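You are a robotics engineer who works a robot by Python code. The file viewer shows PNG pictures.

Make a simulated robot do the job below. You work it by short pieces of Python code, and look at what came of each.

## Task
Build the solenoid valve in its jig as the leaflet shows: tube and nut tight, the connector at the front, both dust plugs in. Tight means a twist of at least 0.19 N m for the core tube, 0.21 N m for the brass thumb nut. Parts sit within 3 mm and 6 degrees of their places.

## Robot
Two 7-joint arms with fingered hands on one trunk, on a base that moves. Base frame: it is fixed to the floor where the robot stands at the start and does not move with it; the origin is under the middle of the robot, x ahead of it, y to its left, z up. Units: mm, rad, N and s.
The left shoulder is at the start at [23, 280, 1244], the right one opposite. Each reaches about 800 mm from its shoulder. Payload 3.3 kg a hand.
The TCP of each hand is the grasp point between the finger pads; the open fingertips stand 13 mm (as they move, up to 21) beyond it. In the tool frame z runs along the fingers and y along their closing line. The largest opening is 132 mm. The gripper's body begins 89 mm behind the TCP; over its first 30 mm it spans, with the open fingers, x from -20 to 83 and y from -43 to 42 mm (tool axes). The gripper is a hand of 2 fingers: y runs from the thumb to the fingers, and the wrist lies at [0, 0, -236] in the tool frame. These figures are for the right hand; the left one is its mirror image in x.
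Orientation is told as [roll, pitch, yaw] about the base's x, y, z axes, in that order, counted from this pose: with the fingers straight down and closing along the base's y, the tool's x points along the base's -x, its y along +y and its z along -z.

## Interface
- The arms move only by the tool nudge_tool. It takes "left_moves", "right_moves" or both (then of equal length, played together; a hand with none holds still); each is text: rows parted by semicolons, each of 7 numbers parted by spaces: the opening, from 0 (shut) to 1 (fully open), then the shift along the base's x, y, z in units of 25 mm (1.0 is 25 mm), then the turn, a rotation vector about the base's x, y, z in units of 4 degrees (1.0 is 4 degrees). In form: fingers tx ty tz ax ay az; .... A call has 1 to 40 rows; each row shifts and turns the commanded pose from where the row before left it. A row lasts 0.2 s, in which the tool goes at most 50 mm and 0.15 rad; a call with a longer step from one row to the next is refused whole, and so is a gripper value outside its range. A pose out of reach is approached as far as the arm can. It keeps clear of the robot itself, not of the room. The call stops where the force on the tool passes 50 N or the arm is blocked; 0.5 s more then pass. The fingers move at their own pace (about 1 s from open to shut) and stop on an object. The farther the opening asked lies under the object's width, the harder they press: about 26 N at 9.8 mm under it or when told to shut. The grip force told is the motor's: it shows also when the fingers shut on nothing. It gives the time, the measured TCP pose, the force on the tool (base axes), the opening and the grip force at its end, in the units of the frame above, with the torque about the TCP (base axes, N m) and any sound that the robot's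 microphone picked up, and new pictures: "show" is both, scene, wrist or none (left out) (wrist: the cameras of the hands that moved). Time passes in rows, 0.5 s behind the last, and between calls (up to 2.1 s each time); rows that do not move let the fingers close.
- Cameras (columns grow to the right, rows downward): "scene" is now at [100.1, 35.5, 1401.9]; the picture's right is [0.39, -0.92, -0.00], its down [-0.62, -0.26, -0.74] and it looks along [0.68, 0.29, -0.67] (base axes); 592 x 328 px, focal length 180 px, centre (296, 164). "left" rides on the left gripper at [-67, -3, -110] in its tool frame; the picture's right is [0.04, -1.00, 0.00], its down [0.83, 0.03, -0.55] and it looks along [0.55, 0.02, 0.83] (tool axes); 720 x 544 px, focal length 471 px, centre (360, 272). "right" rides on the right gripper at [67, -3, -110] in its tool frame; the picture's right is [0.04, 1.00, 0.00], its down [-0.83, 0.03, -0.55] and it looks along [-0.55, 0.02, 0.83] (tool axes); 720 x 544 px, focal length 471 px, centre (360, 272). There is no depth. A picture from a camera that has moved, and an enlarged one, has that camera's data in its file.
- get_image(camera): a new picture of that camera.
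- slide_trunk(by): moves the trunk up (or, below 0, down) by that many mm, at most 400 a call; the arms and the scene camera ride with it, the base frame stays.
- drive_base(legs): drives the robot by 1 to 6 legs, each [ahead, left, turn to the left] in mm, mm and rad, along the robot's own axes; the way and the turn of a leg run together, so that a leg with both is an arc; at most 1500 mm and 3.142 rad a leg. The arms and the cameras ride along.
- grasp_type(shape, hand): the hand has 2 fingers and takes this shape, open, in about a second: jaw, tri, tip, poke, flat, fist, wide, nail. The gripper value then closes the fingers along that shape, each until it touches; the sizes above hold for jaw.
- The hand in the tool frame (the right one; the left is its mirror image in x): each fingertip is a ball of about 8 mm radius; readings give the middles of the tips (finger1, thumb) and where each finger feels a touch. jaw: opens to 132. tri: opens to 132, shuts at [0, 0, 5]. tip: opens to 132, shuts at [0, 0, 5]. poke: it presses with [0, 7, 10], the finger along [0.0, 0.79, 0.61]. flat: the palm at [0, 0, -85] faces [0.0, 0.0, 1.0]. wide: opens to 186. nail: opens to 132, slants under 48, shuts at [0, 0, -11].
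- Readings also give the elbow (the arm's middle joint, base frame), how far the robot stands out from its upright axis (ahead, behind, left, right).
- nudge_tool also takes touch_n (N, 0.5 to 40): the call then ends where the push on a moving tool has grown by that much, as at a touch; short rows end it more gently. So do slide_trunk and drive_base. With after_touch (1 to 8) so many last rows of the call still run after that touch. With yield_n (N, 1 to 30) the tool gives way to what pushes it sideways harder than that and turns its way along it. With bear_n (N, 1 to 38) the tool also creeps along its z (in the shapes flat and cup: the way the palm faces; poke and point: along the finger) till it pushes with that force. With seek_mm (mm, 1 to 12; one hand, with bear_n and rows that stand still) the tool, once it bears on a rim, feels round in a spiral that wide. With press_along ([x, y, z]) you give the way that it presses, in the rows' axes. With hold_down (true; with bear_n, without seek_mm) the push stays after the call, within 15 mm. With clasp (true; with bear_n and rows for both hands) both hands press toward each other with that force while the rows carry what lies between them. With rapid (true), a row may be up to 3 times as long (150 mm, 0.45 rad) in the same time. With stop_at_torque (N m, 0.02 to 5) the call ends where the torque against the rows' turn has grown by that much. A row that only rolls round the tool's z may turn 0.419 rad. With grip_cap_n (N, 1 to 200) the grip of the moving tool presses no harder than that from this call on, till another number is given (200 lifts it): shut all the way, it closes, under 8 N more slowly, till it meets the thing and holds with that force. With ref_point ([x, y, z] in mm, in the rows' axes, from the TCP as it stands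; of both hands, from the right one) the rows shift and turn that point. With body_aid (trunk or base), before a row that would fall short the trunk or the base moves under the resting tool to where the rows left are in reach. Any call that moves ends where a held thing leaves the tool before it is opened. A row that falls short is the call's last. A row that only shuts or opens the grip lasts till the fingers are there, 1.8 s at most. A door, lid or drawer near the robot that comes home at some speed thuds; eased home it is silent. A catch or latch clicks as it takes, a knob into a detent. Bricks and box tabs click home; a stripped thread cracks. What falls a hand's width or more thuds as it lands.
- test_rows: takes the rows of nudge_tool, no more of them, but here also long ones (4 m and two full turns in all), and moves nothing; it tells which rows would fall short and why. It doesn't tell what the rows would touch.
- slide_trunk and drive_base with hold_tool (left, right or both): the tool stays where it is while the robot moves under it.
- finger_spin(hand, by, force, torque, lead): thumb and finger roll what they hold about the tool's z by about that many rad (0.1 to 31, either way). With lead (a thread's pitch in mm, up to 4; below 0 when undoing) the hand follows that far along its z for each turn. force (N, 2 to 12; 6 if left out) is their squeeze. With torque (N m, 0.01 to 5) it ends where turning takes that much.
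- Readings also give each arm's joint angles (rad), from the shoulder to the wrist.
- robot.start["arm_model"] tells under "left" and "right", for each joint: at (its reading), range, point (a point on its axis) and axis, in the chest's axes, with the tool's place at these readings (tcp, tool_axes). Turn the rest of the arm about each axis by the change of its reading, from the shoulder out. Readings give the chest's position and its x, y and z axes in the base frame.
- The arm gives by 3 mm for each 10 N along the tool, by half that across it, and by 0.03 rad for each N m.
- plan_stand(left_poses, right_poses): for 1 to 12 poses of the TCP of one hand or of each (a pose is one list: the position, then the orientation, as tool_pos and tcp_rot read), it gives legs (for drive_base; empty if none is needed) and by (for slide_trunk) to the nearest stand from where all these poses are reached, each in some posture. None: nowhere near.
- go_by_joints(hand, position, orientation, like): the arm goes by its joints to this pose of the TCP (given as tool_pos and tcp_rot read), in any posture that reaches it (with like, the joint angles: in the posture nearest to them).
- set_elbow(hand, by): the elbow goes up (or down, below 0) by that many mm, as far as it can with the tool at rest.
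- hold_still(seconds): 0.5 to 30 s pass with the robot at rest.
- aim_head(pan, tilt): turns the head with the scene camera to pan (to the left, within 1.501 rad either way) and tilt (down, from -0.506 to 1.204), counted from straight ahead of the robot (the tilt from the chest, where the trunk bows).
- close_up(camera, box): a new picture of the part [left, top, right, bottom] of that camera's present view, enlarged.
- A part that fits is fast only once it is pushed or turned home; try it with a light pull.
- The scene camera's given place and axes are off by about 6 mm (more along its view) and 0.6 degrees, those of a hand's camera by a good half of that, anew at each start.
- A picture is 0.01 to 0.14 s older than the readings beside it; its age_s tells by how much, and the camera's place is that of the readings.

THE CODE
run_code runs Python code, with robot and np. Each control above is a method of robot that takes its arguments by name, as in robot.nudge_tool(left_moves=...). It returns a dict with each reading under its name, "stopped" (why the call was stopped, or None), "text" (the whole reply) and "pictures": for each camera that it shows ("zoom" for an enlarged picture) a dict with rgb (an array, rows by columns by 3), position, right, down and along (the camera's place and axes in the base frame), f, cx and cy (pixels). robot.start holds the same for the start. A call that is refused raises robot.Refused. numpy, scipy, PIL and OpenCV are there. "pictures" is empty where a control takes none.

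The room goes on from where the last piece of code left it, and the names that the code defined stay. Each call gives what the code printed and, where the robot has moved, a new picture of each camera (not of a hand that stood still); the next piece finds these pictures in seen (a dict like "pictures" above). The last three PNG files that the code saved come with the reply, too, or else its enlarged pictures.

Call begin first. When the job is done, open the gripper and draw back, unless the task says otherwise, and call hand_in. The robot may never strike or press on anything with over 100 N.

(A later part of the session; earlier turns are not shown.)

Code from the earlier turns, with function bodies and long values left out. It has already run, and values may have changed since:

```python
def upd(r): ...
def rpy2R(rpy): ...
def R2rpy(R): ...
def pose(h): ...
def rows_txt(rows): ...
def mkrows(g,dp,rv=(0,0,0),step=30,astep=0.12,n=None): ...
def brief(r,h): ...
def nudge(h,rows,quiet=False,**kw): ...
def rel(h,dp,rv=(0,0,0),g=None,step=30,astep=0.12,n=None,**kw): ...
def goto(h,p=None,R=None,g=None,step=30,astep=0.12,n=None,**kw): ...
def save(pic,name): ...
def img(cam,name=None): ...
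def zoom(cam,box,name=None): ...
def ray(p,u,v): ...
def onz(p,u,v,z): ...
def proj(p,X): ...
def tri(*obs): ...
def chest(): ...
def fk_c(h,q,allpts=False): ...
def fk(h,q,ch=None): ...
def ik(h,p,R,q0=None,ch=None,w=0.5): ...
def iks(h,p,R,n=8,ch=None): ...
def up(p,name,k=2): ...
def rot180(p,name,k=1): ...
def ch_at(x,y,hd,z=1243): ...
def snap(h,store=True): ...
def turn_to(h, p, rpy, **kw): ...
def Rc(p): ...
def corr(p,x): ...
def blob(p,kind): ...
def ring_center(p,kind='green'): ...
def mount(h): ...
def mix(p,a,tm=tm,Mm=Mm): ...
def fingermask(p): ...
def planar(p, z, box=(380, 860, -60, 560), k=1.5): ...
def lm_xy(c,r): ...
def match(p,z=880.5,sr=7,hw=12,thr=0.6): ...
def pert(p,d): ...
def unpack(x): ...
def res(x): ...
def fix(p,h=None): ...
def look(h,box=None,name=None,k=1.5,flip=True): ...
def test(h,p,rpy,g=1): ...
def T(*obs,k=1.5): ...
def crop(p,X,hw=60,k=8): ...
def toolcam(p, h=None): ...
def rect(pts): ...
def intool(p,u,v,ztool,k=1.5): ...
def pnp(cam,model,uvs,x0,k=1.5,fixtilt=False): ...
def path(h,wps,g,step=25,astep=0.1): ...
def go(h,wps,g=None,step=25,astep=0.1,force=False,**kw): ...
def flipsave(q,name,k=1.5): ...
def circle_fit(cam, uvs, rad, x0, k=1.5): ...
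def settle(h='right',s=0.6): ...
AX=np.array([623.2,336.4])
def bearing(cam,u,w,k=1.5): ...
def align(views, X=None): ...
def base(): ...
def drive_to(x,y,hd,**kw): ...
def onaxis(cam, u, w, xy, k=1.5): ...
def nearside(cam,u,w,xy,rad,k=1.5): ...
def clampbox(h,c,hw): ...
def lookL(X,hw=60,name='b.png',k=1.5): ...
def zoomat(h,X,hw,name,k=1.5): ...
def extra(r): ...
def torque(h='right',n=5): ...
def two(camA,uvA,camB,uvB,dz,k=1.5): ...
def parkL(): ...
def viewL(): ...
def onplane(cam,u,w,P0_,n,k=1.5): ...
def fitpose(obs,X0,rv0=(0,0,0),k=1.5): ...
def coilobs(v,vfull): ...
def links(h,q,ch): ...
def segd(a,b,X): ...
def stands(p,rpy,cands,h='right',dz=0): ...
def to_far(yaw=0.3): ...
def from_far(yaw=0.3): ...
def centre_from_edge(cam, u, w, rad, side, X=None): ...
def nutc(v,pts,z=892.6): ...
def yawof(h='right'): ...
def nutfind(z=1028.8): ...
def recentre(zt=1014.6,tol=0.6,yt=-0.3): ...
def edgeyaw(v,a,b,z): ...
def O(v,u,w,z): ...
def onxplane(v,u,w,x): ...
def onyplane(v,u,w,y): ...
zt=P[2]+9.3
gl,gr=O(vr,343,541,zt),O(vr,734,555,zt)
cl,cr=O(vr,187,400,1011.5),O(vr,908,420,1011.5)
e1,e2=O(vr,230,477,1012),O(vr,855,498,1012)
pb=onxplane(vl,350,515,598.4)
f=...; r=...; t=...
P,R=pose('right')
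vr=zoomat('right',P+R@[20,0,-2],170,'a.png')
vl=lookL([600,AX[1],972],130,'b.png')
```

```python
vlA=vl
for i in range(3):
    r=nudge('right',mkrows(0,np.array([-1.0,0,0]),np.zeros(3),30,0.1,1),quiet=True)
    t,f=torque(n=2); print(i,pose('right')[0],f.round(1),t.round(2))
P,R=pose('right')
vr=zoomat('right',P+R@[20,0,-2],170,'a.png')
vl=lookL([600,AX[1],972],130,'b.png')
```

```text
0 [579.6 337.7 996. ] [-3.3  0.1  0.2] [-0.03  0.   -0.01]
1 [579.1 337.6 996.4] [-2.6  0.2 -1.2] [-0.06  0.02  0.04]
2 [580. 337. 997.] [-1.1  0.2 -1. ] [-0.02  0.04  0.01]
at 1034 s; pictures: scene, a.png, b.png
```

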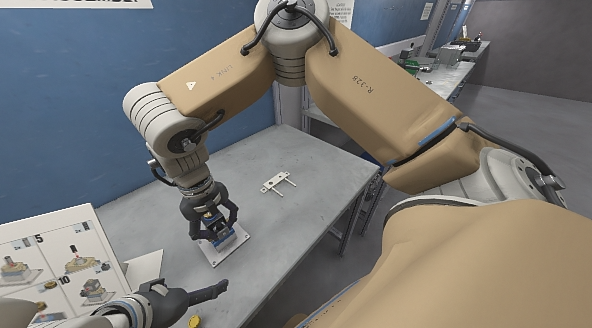

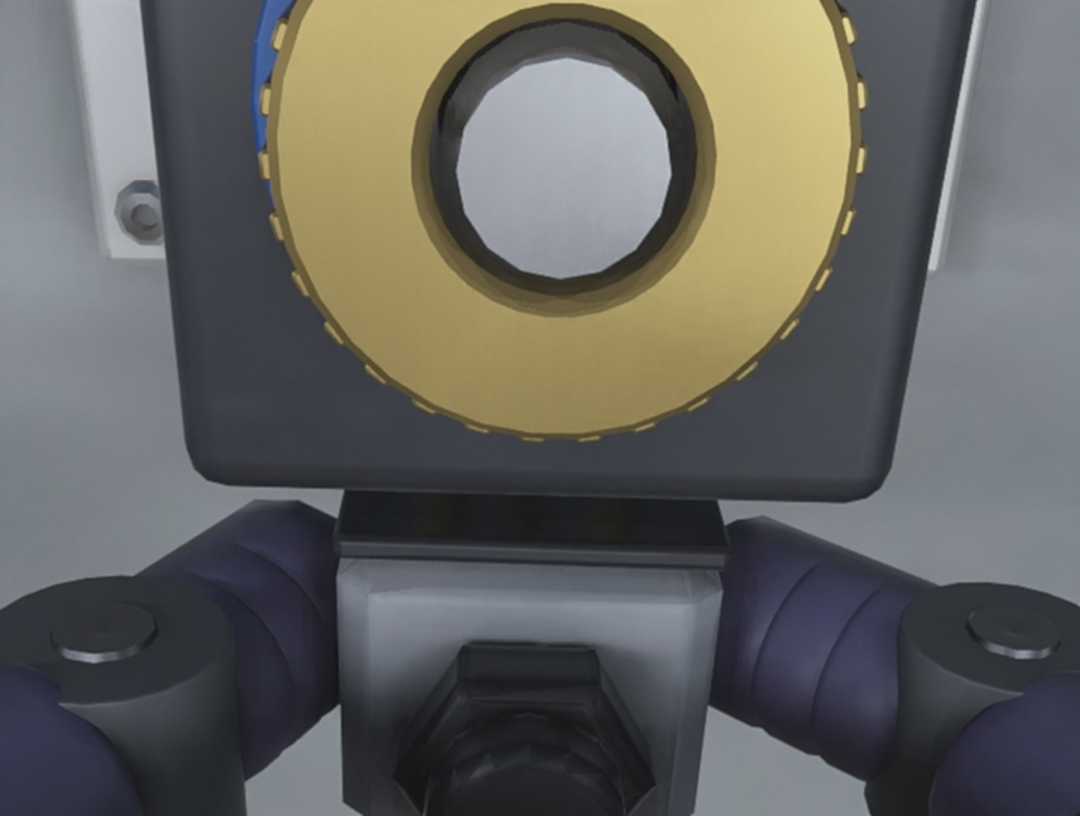

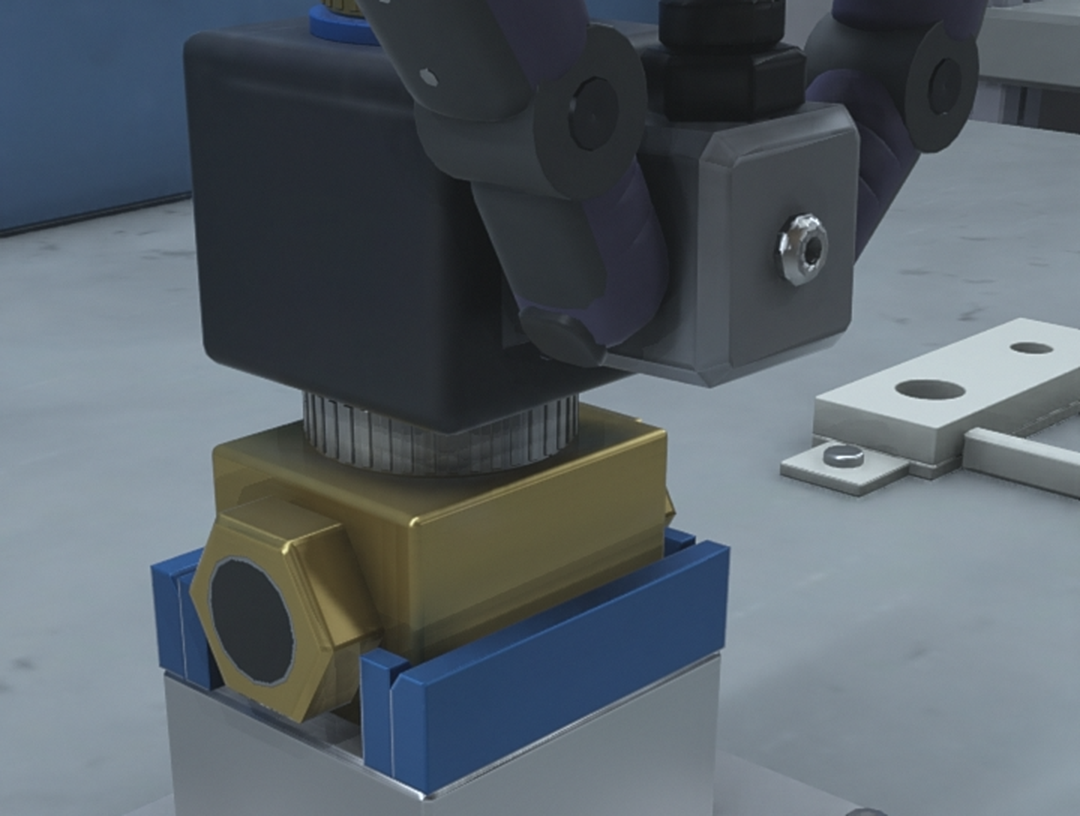

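```python
for i in range(3):
    r=nudge('right',mkrows(0,np.array([-1.0,0,0]),np.zeros(3),30,0.1,1),quiet=True)
    t,f=torque(n=2); print(i,pose('right')[0],f.round(1),t.round(2))
P,R=pose('right')
vr=zoomat('right',P+R@[20,0,-2],170,'a.png')
vl=lookL([600,AX[1],972],130,'b.png')
print(r['text'])
```

```text
0 [577.6 337.5 997.9] [ 0.4 -1.2 -1.2] [-0.04  0.02 -0.03]
1 [577.  337.5 997.5] [ 0.1 -0.1 -0.3] [0.   0.01 0.  ]
2 [576.8 337.5 997.9] [ 0.   0.2 -1. ] [-0.02  0.02  0.  ]
time: 1037.9
left_tool_pos: [514.8, 437.7, 989.4]
left_tcp_rot: [-0.003, 0.519, 2.392]
left_ft_force: [-1.2, -0.6, -0.1]
left_wrist_torque: [0.0, 0.02, 0.01]
left_gripper_width: 104.8
left_gripper_force: 0.1
left_shape: jaw
left_fingertips: [[-0.2, 61.3, 5.8], [0.4, -60.7, 3.8]]
left_joint angles: [2.082, -0.038, -1.96, 2.276, -0.929, -0.386, 1.52]
left_elbow: [489.9, 678.5, 1376.1]
right_tool_pos: [576.8, 337.5, 997.9]
right_tcp_rot: [0.004, -0.008, 3.13]
right_ft_force: [-1.2, -0.3, -0.5]
right_wrist_torque: [0.02, -0.03, -0.01]
right_gripper_width: 23.6
right_gripper_force: 19.4
right_shape: jaw
right_fingertips: [[-0.2, 18.9, 5.2], [-0.2, -18.8, 3.8]]
right_touch: [[-0.5, 14.5, 4.3], [-0.2, -13.8, 3.7]]
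right_joint angles: [2.091, 0.056, -2.066, 1.7, -1.051, 0.447, -1.508]
right_elbow: [481.8, 162.3, 1376.9]
right joints allow a turn about the tool's z of: [4.538, -1.745]
trunk travel left (down, up): [-528.0, 232.0]
robot x, y, heading: [203.8, 441.1, -0.019]
stands out: [467.0, 310.0, 338.0, 346.0]
chest position: [209.9, 436.9, 1246.5]
chest axes: [[0.9997, -0.0144, -0.0177], [0.0144, 0.9999, 0.0002], [0.0177, -0.0004, 0.9998]]
head pan, tilt: [-0.798, 0.698]
at 1039 s; pictures: scene, a.png, b.png
```

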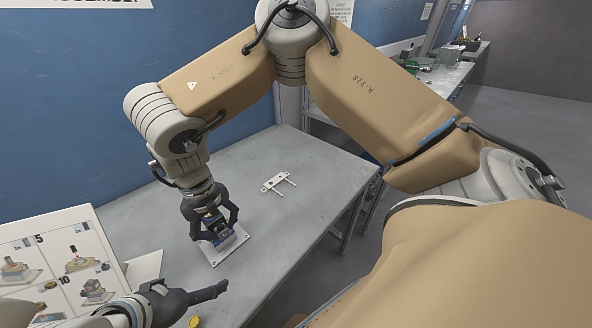

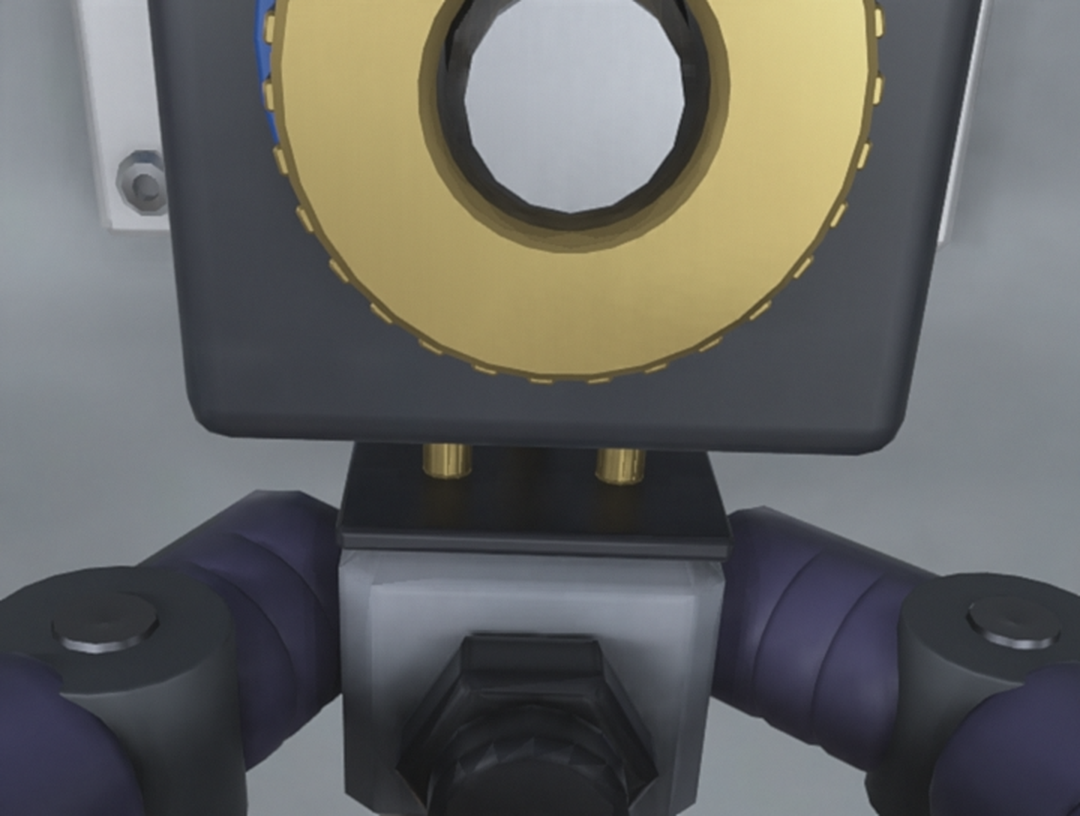

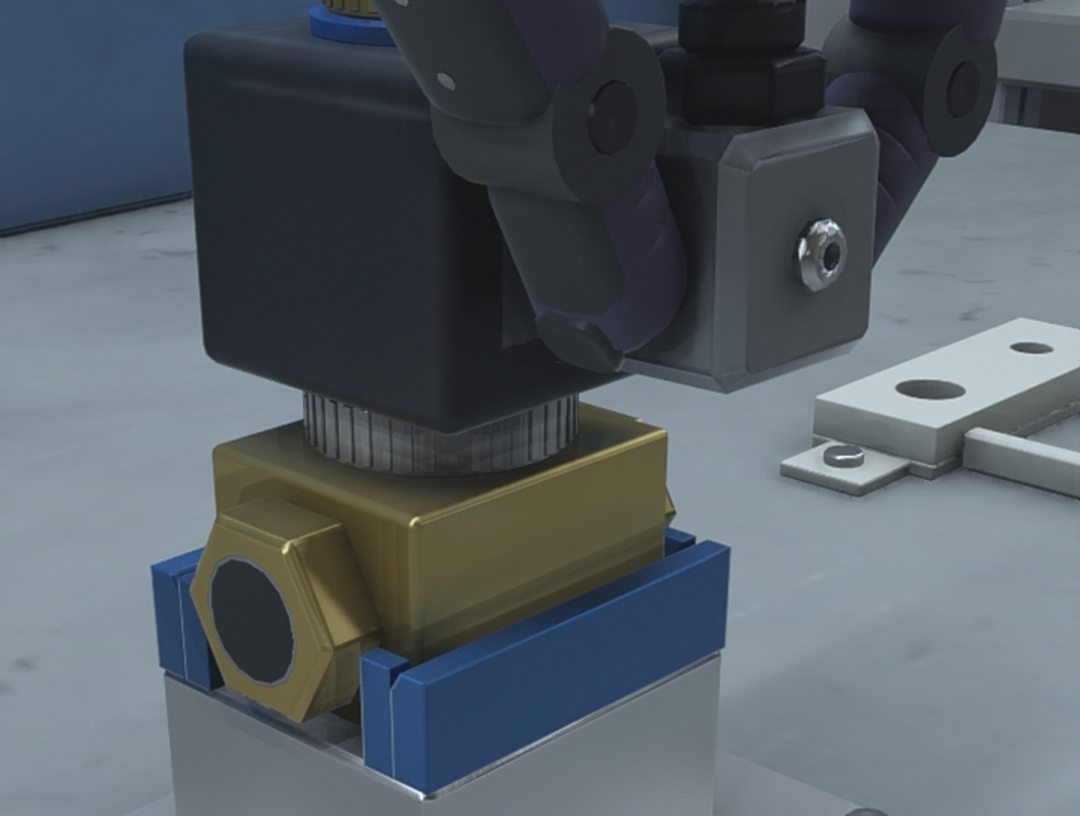

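```python
import cv2
ref=vl['rgb'].astype(np.float32).mean(2)
def track(im,uv,hw=22,sr=45):
    u,w=int(uv[0]/1.5),int(uv[1]/1.5); tpl=ref[w-hw:w+hw,u-hw:u+hw]
    a=im.astype(np.float32).mean(2)[w-sr:w+sr,u-sr:u+sr]
    res=cv2.matchTemplate(a,tpl,cv2.TM_CCOEFF_NORMED); j,i=np.unravel_index(res.argmax(),res.shape)
    return np.array([i-(sr-hw),j-(sr-hw)])*1.5
r=rel('right',[5,0,0],n=5,touch_n=2)
for i in range(7):
    r=nudge('right',mkrows(0,np.array([1.0,0,0.25 if i>1 else 0]),np.zeros(3),30,0.1,1),quiet=True)
    t,f=torque(n=2); v=lookL([600,AX[1],972],130,None)
    sh=track(v['rgb'],(415,521)); print(i,pose('right')[0],f.round(1),t.round(2),'body corner px',sh,'screw px',track(v['rgb'],(822,255)))
    if f[0]<-8 or sh[1]<-20: break
P,R=pose('right')
vr=zoomat('right',P+R@[20,0,-2],170,'a.png')
vl=lookL([600,AX[1],972],130,'b.png')
```

```text
right t 1040.4 pos [578.5, 335.9, 996.4] rot [0.004, -0.005, 3.126] F [-0.1, -0.4, 0.8] T [0.0, 0.0, -0.03] w 23.6 gf 19.9 stop stopped in row 5 (right hand): the force on the tool changed by as much as was asked; the commanded pose now lies on the row's line, as far along as the tool got
0 [579.  335.8 996.7] [-2.6 -0.1 -1.2] [-0.04  0.01  0.  ] body corner px [-1.5  0. ] screw px [-16.5  -3. ]
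1 [579.3 338.  998. ] [-2.9  0.2 -0.4] [-0.04 -0.01  0.  ] body corner px [-1.5  0. ] screw px [-19.5   3. ]
2 [579.4 338.1 998.8] [-3.4 -0.3 -0.8] [-0.02  0.01 -0.01] body corner px [-3. -3.] screw px [-24.   -7.5]
3 [582.3 337.6 997.2] [-3.9 -0.6 -0.3] [-0.02  0.02 -0.02] body corner px [-4.5 -9. ] screw px [-34.5  -9. ]
4 [583.4 336.9 998.1] [-4.2 -1.6  0.4] [-0.04 -0.01 -0.04] body corner px [ -4.5 -13.5] screw px [30. 15.]
5 [583.9 336.3 997.8] [-4.5 -1.7  0.3] [-0.05  0.   -0.04] body corner px [ -6. -18.] screw px [24.  9.]
6 [584.  337.2 998.8] [-4.7 -1.5  0.6] [-0.03  0.01 -0.01] body corner px [ -7.5 -21. ] screw px [18.  10.5]
at 1051 s; pictures: scene, right, a.png, b.png
```

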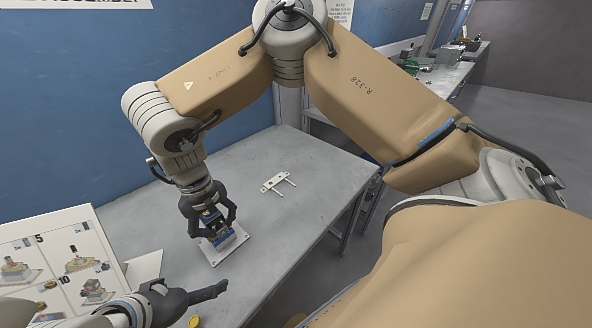

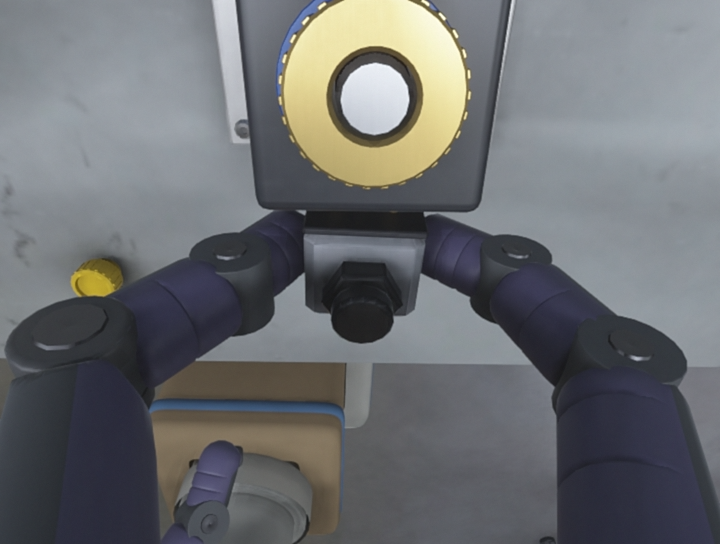

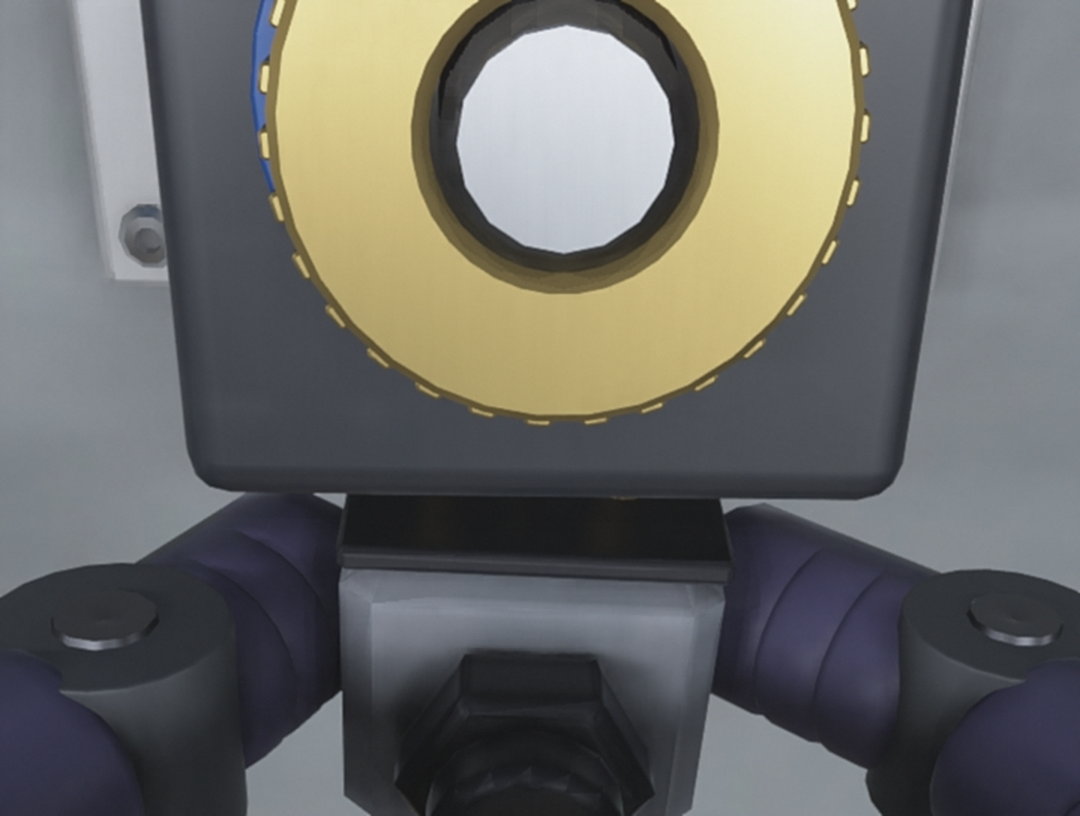

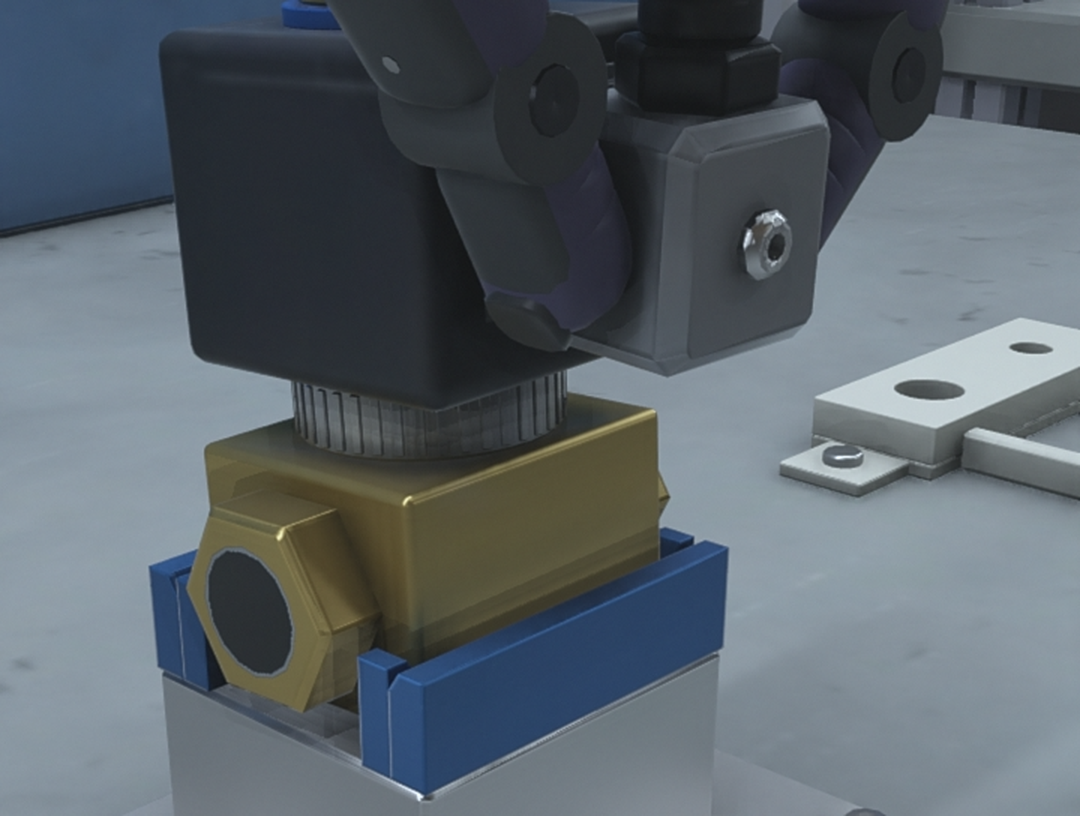

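```python
r=rel('right',[-6,0,-1.25],n=8)
t,f=torque(n=2); v=lookL([600,AX[1],972],130,None); print(pose('right')[0],f,track(v['rgb'],(415,521)))
r=rel('right',[-10,0,0],n=6); settle()
t,f=torque(n=2); v=lookL([600,AX[1],972],130,None); print(pose('right')[0],f,track(v['rgb'],(415,521)))
P,R=pose('right')
vr=zoomat('right',P+R@[20,0,-2],170,'a.png')
vl=lookL([600,AX[1],972],130,'b.png')
```

```text
right t 1052.7 pos [580.6, 338.1, 996.3] rot [0.004, -0.002, 3.126] F [3.0, -0.7, 0.5] T [0.01, -0.04, -0.01] w 24.1 gf 20.2 stop None
[580.3 338.2 996.4] [ 2.72  -0.175  0.05 ] [0. 0.]
right t 1055.1 pos [569.7, 337.2, 996.2] rot [0.004, -0.004, 3.127] F [0.6, -0.9, -0.1] T [0.03, -0.01, 0.02] w 24.1 gf 19.8 stop None
[569.7 337.1 996.3] [-0.205  0.04  -0.235] [0. 0.]
at 1057 s; pictures: scene, right, a.png, b.png
```

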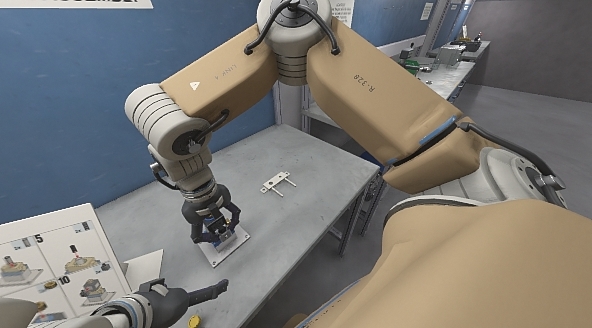

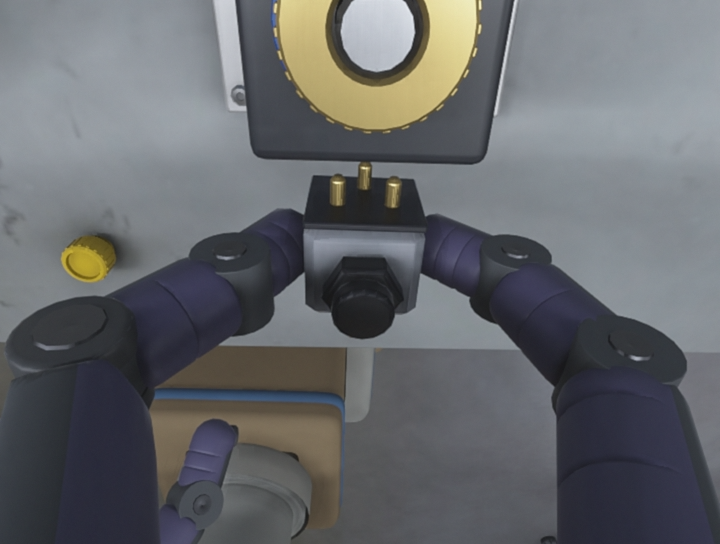

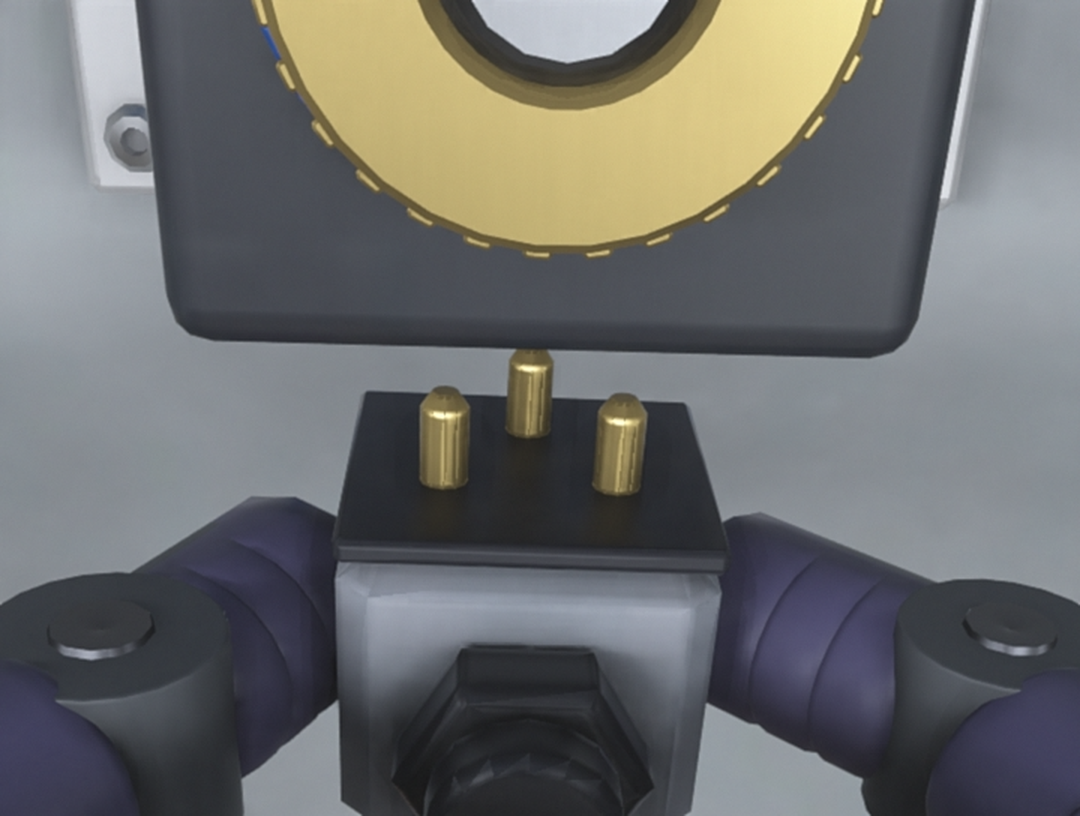

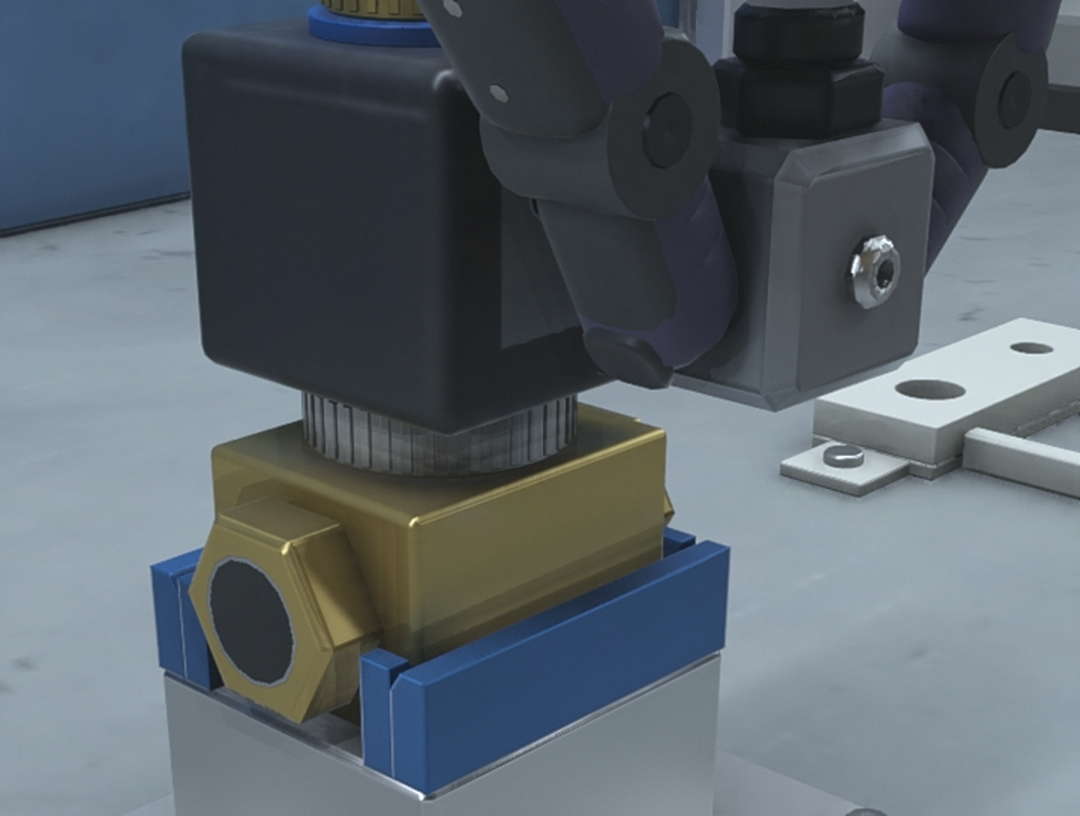

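```python
r=rel('right',[6,0.2,0.5],n=3); settle()
r=rel('right',[5,0,0],n=6,touch_n=2)
def state():
    t,f=torque(n=2); v=lookL([600,AX[1],972],130,None); sh=track(v['rgb'],(415,521))
    sc=track(v['rgb'],(822,255),hw=20,sr=70)
    return f,t,sh,sc
f,t,sh,sc=state(); print(pose('right')[0],f.round(1),sh,sc)
for i in range(12):
    d=[0.7,0,0] if sh[1]>-4 else ([0.3,0,-0.6] if sh[1]>-7 else [0,0,-0.7])
    r=nudge('right',mkrows(0,np.array(d,float),np.zeros(3),30,0.1,1),quiet=True)
    f,t,sh,sc=state(); print(i,d,pose('right')[0],f.round(1),t.round(2),'body px',sh,'screw px',sc)
    if f[0]<-9 or sh[1]<-15 or f[2]>4: break
P,R=pose('right')
vr=zoomat('right',P+R@[20,0,-2],170,'a.png')
vl=lookL([600,AX[1],972],130,'b.png')
```

```text
right t 1057.5 pos [575.1, 336.7, 997.2] rot [0.002, -0.006, 3.127] F [-0.9, 0.0, 0.3] T [0.0, 0.0, -0.02] w 24.1 gf 20.3 stop None
right t 1060.1 pos [578.6, 336.4, 997.5] rot [0.003, -0.005, 3.127] F [-0.6, -0.4, -0.6] T [-0.03, 0.03, 0.0] w 24.1 gf 19.5 stop stopped in row 6 (right hand): the force on the tool changed by as much as was asked; the commanded pose now lies on the row's line, as far along as the tool got
[578.5 336.3 998. ] [ 0.   0.2 -0.8] [-1.5  0. ] [-15.  -3.]
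0 [0.7, 0, 0] [578.5 336.3 998. ] [ 0.1  0.2 -0.6] [-0.02  0.   -0.02] body px [-1.5  0. ] screw px [-13.5  -3. ]
1 [0.7, 0, 0] [579.5 336.8 996.5] [-2.4  0.3 -0.3] [-0.    0.02  0.01] body px [-1.5  0. ] screw px [-18.   3.]
2 [0.7, 0, 0] [580.  336.6 996.9] [-3.  -0.1 -0.6] [-0.03  0.02 -0.02] body px [-1.5  0. ] screw px [-22.5   0. ]
3 [0.7, 0, 0] [580.  336.6 996.9] [-3.2 -0.4 -0.5] [-0.02  0.02 -0.  ] body px [-3.  0.] screw px [-22.5   0. ]
4 [0.7, 0, 0] [580.5 336.6 997.1] [-3.9 -1.4 -0. ] [ 0.02  0.02 -0.04] body px [-4.5 -3. ] screw px [-31.5   1.5]
5 [0.7, 0, 0] [581.  335.5 997.6] [-3.9 -1.1  0. ] [-0.02  0.   -0.05] body px [-4.5 -6. ] screw px [-36.   0.]
6 [0.3, 0, -0.6] [581.  335.5 997.6] [-3.6 -1.  -0.2] [-0.02 -0.    0.  ] body px [-4.5 -6. ] screw px [-36.   0.]
7 [0.3, 0, -0.6] [582.3 337.6 996.1] [-3.9 -1.4  0.5] [-0.02 -0.   -0.01] body px [-4.5 -7.5] screw px [-42.   6.]
8 [0, 0, -0.7] [581.6 337.6 995.2] [-4.7 -1.4  0.8] [-0.01 -0.   -0.03] body px [-4.5 -4.5] screw px [-39.  18.]
9 [0.3, 0, -0.6] [583.1 336.1 995.9] [-5.5 -1.9  1.7] [-0.03 -0.02 -0.03] body px [-4.5 -6. ] screw px [-45.  27.]
10 [0.3, 0, -0.6] [583.2 336.1 995.9] [-5.2 -1.6  1.9] [-0.01 -0.04 -0.04] body px [-4.5 -6. ] screw px [-45.  27.]
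11 [0.3, 0, -0.6] [583.4 336.6 996. ] [-6.1 -1.9  2.7] [-0.03 -0.02 -0.02] body px [-4.5 -6. ] screw px [-48.  33.]
at 1078 s; pictures: scene, right, a.png, b.png
```

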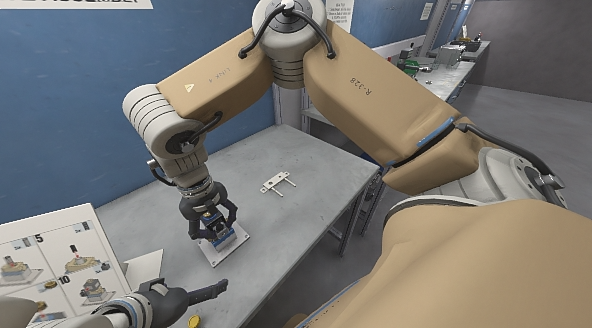

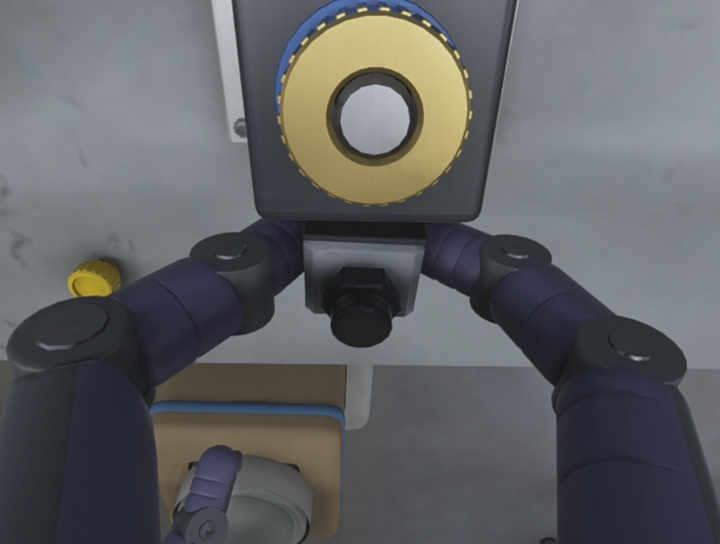

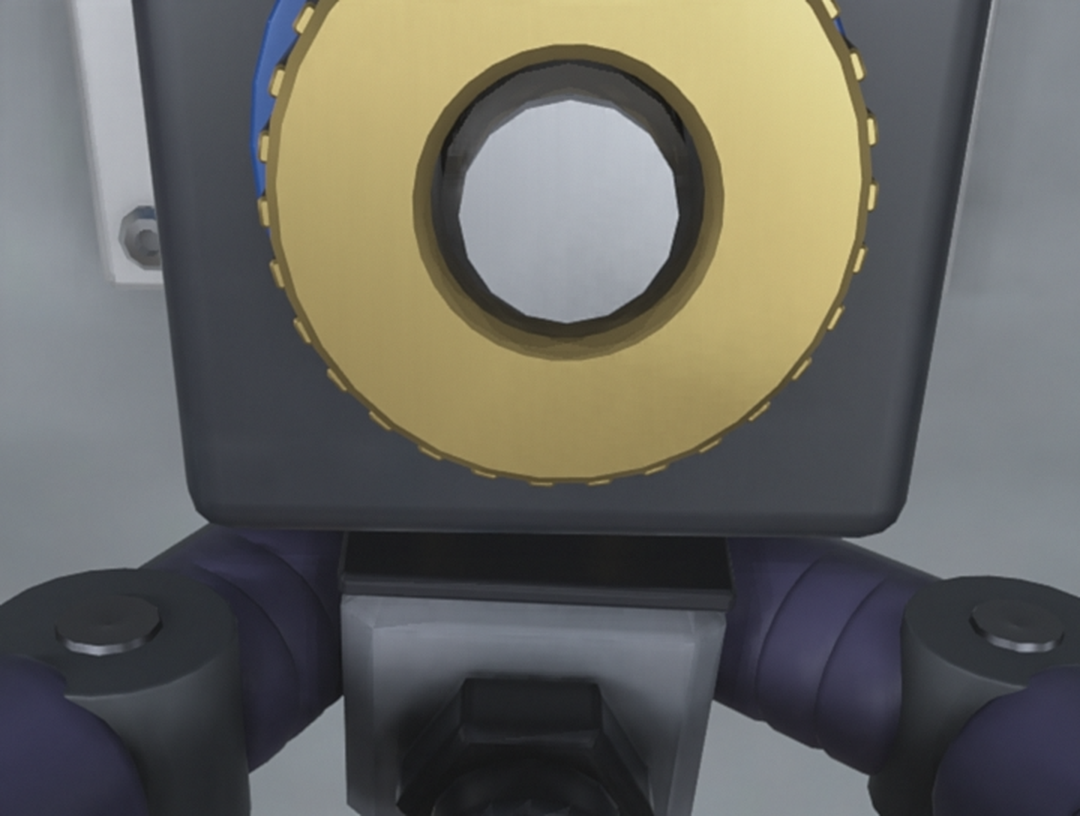

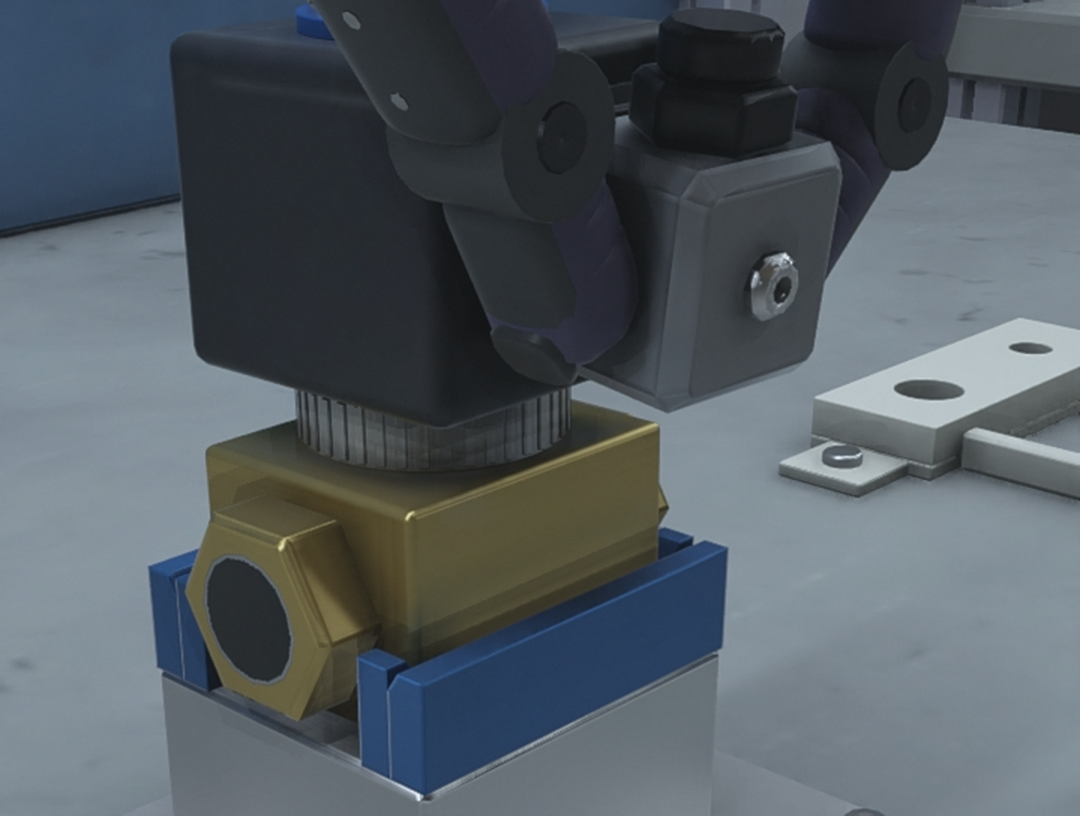

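```python
for i in range(7):
    d=[-0.7 if f[0]<-1 else 0,-0.5 if f[1]<-1 else 0,0.7 if f[2]>-0.3 else 0]
    if not any(d): break
    r=nudge('right',mkrows(0,np.array(d,float),np.zeros(3),30,0.1,1),quiet=True)
    f,t,sh,sc=state(); print(i,d,pose('right')[0],f.round(1),t.round(2),'body px',sh,'screw px',sc)
P,R=pose('right')
vr=zoomat('right',P+R@[20,0,-2],170,'a.png')
vl=lookL([600,AX[1],972],130,'b.png')
```

```text
0 [-0.7, -0.5, 0.7] [583.  336.7 996.2] [-4.3 -1.7  1.1] [-0.01 -0.03 -0.04] body px [-4.5 -3. ] screw px [-45.   28.5]
1 [-0.7, -0.5, 0.7] [582.  337.2 995. ] [-4.  -0.2  0.7] [ 0.04 -0.02 -0.02] body px [-1.5 -1.5] screw px [-40.5  27. ]
2 [-0.7, 0, 0.7] [581.4 337.  995.3] [-2.2  0.1 -0.1] [0. 0. 0.] body px [0. 0.] screw px [-37.5  16.5]
3 [-0.7, 0, 0.7] [581.4 337.  995.3] [-2.1  0.2 -0.2] [ 0.   -0.02  0.04] body px [0. 0.] screw px [-37.5  16.5]
4 [-0.7, 0, 0.7] [580.8 335.3 996.1] [ 1.2  1.6 -0.4] [-0.01  0.01  0.06] body px [-1.5  1.5] screw px [-36.    7.5]
at 1085 s; pictures: scene, a.png, b.png
```

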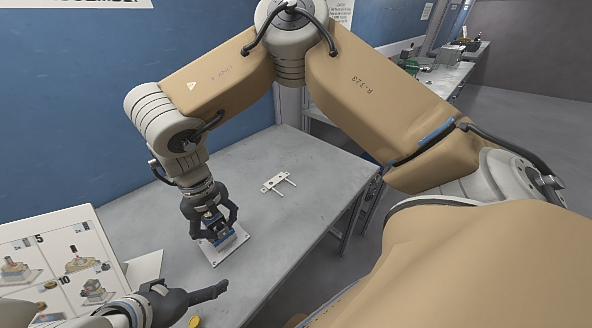

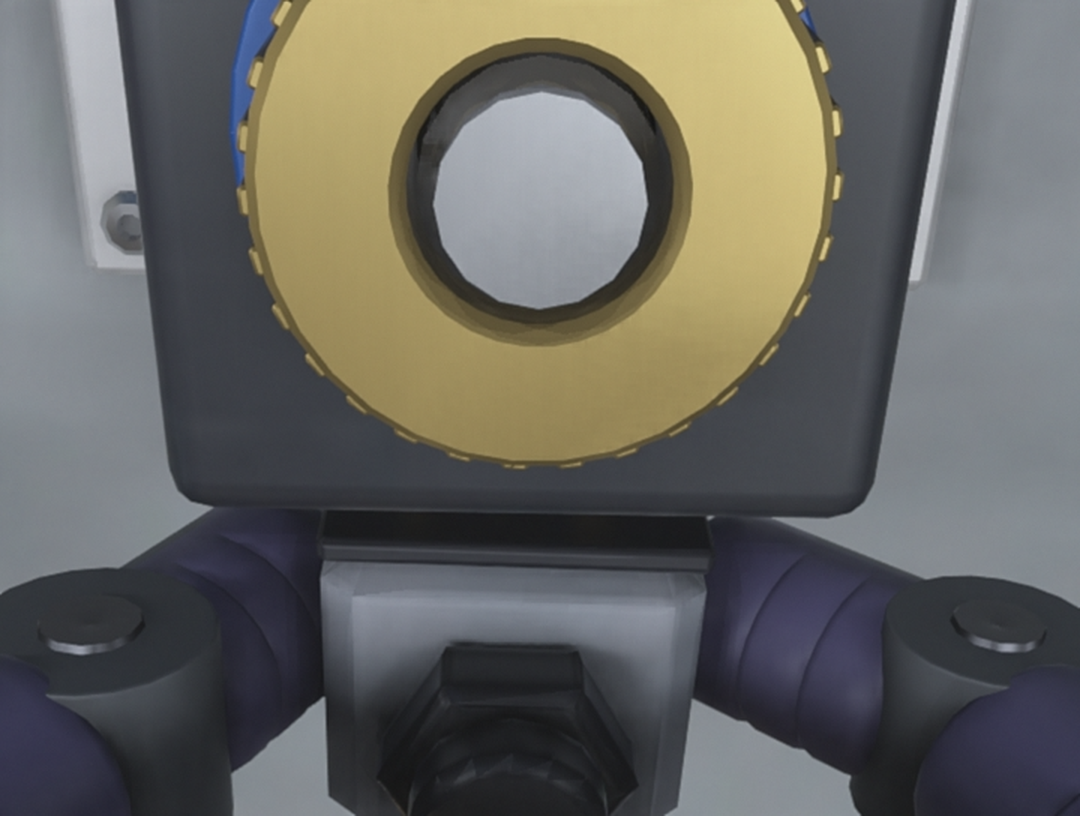

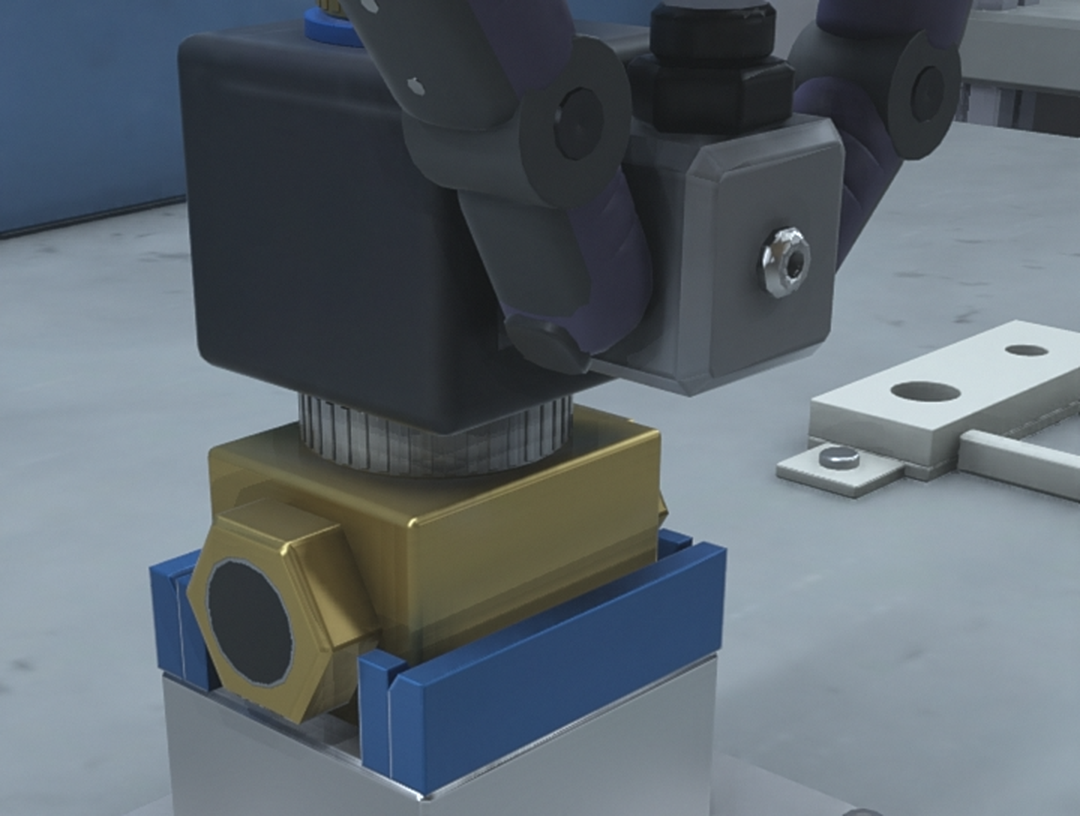

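```python
r=nudge('right',mkrows(0,np.array([0.6,0.5,0.3]),np.zeros(3),30,0.1,1),quiet=True)
f,t,sh,sc=state(); print(pose('right')[0],f.round(1),sh,sc)
r=nudge('right',[[0.26,0,0,0,0,0,0]]); extra(r)
f,t,sh,sc=state(); print(pose('right')[0],f.round(1),sh,sc)
P,R=pose('right')
vr=zoomat('right',P+R@[20,0,-2],170,'a.png')
vl=lookL([600,AX[1],972],130,'b.png')
```

```text
[580.7 335.4 996.6] [ 0.7  0.6 -1.1] [1.5 0. ] [-31.5   0. ]
right t 1087.2 pos [580.2, 337.1, 998.1] rot [0.003, -0.005, 3.127] F [0.8, 0.7, -0.5] T [0.0, -0.02, 0.01] w 33.9 gf 0.1 stop None
["right joints allow a turn about the tool's z of: [4.538, -1.745]"]
[580.1 337.1 998. ] [ 0.  -0.2 -0.2] [0. 0.] [-31.5   0. ]
at 1088 s; pictures: scene, right, a.png, b.png
```

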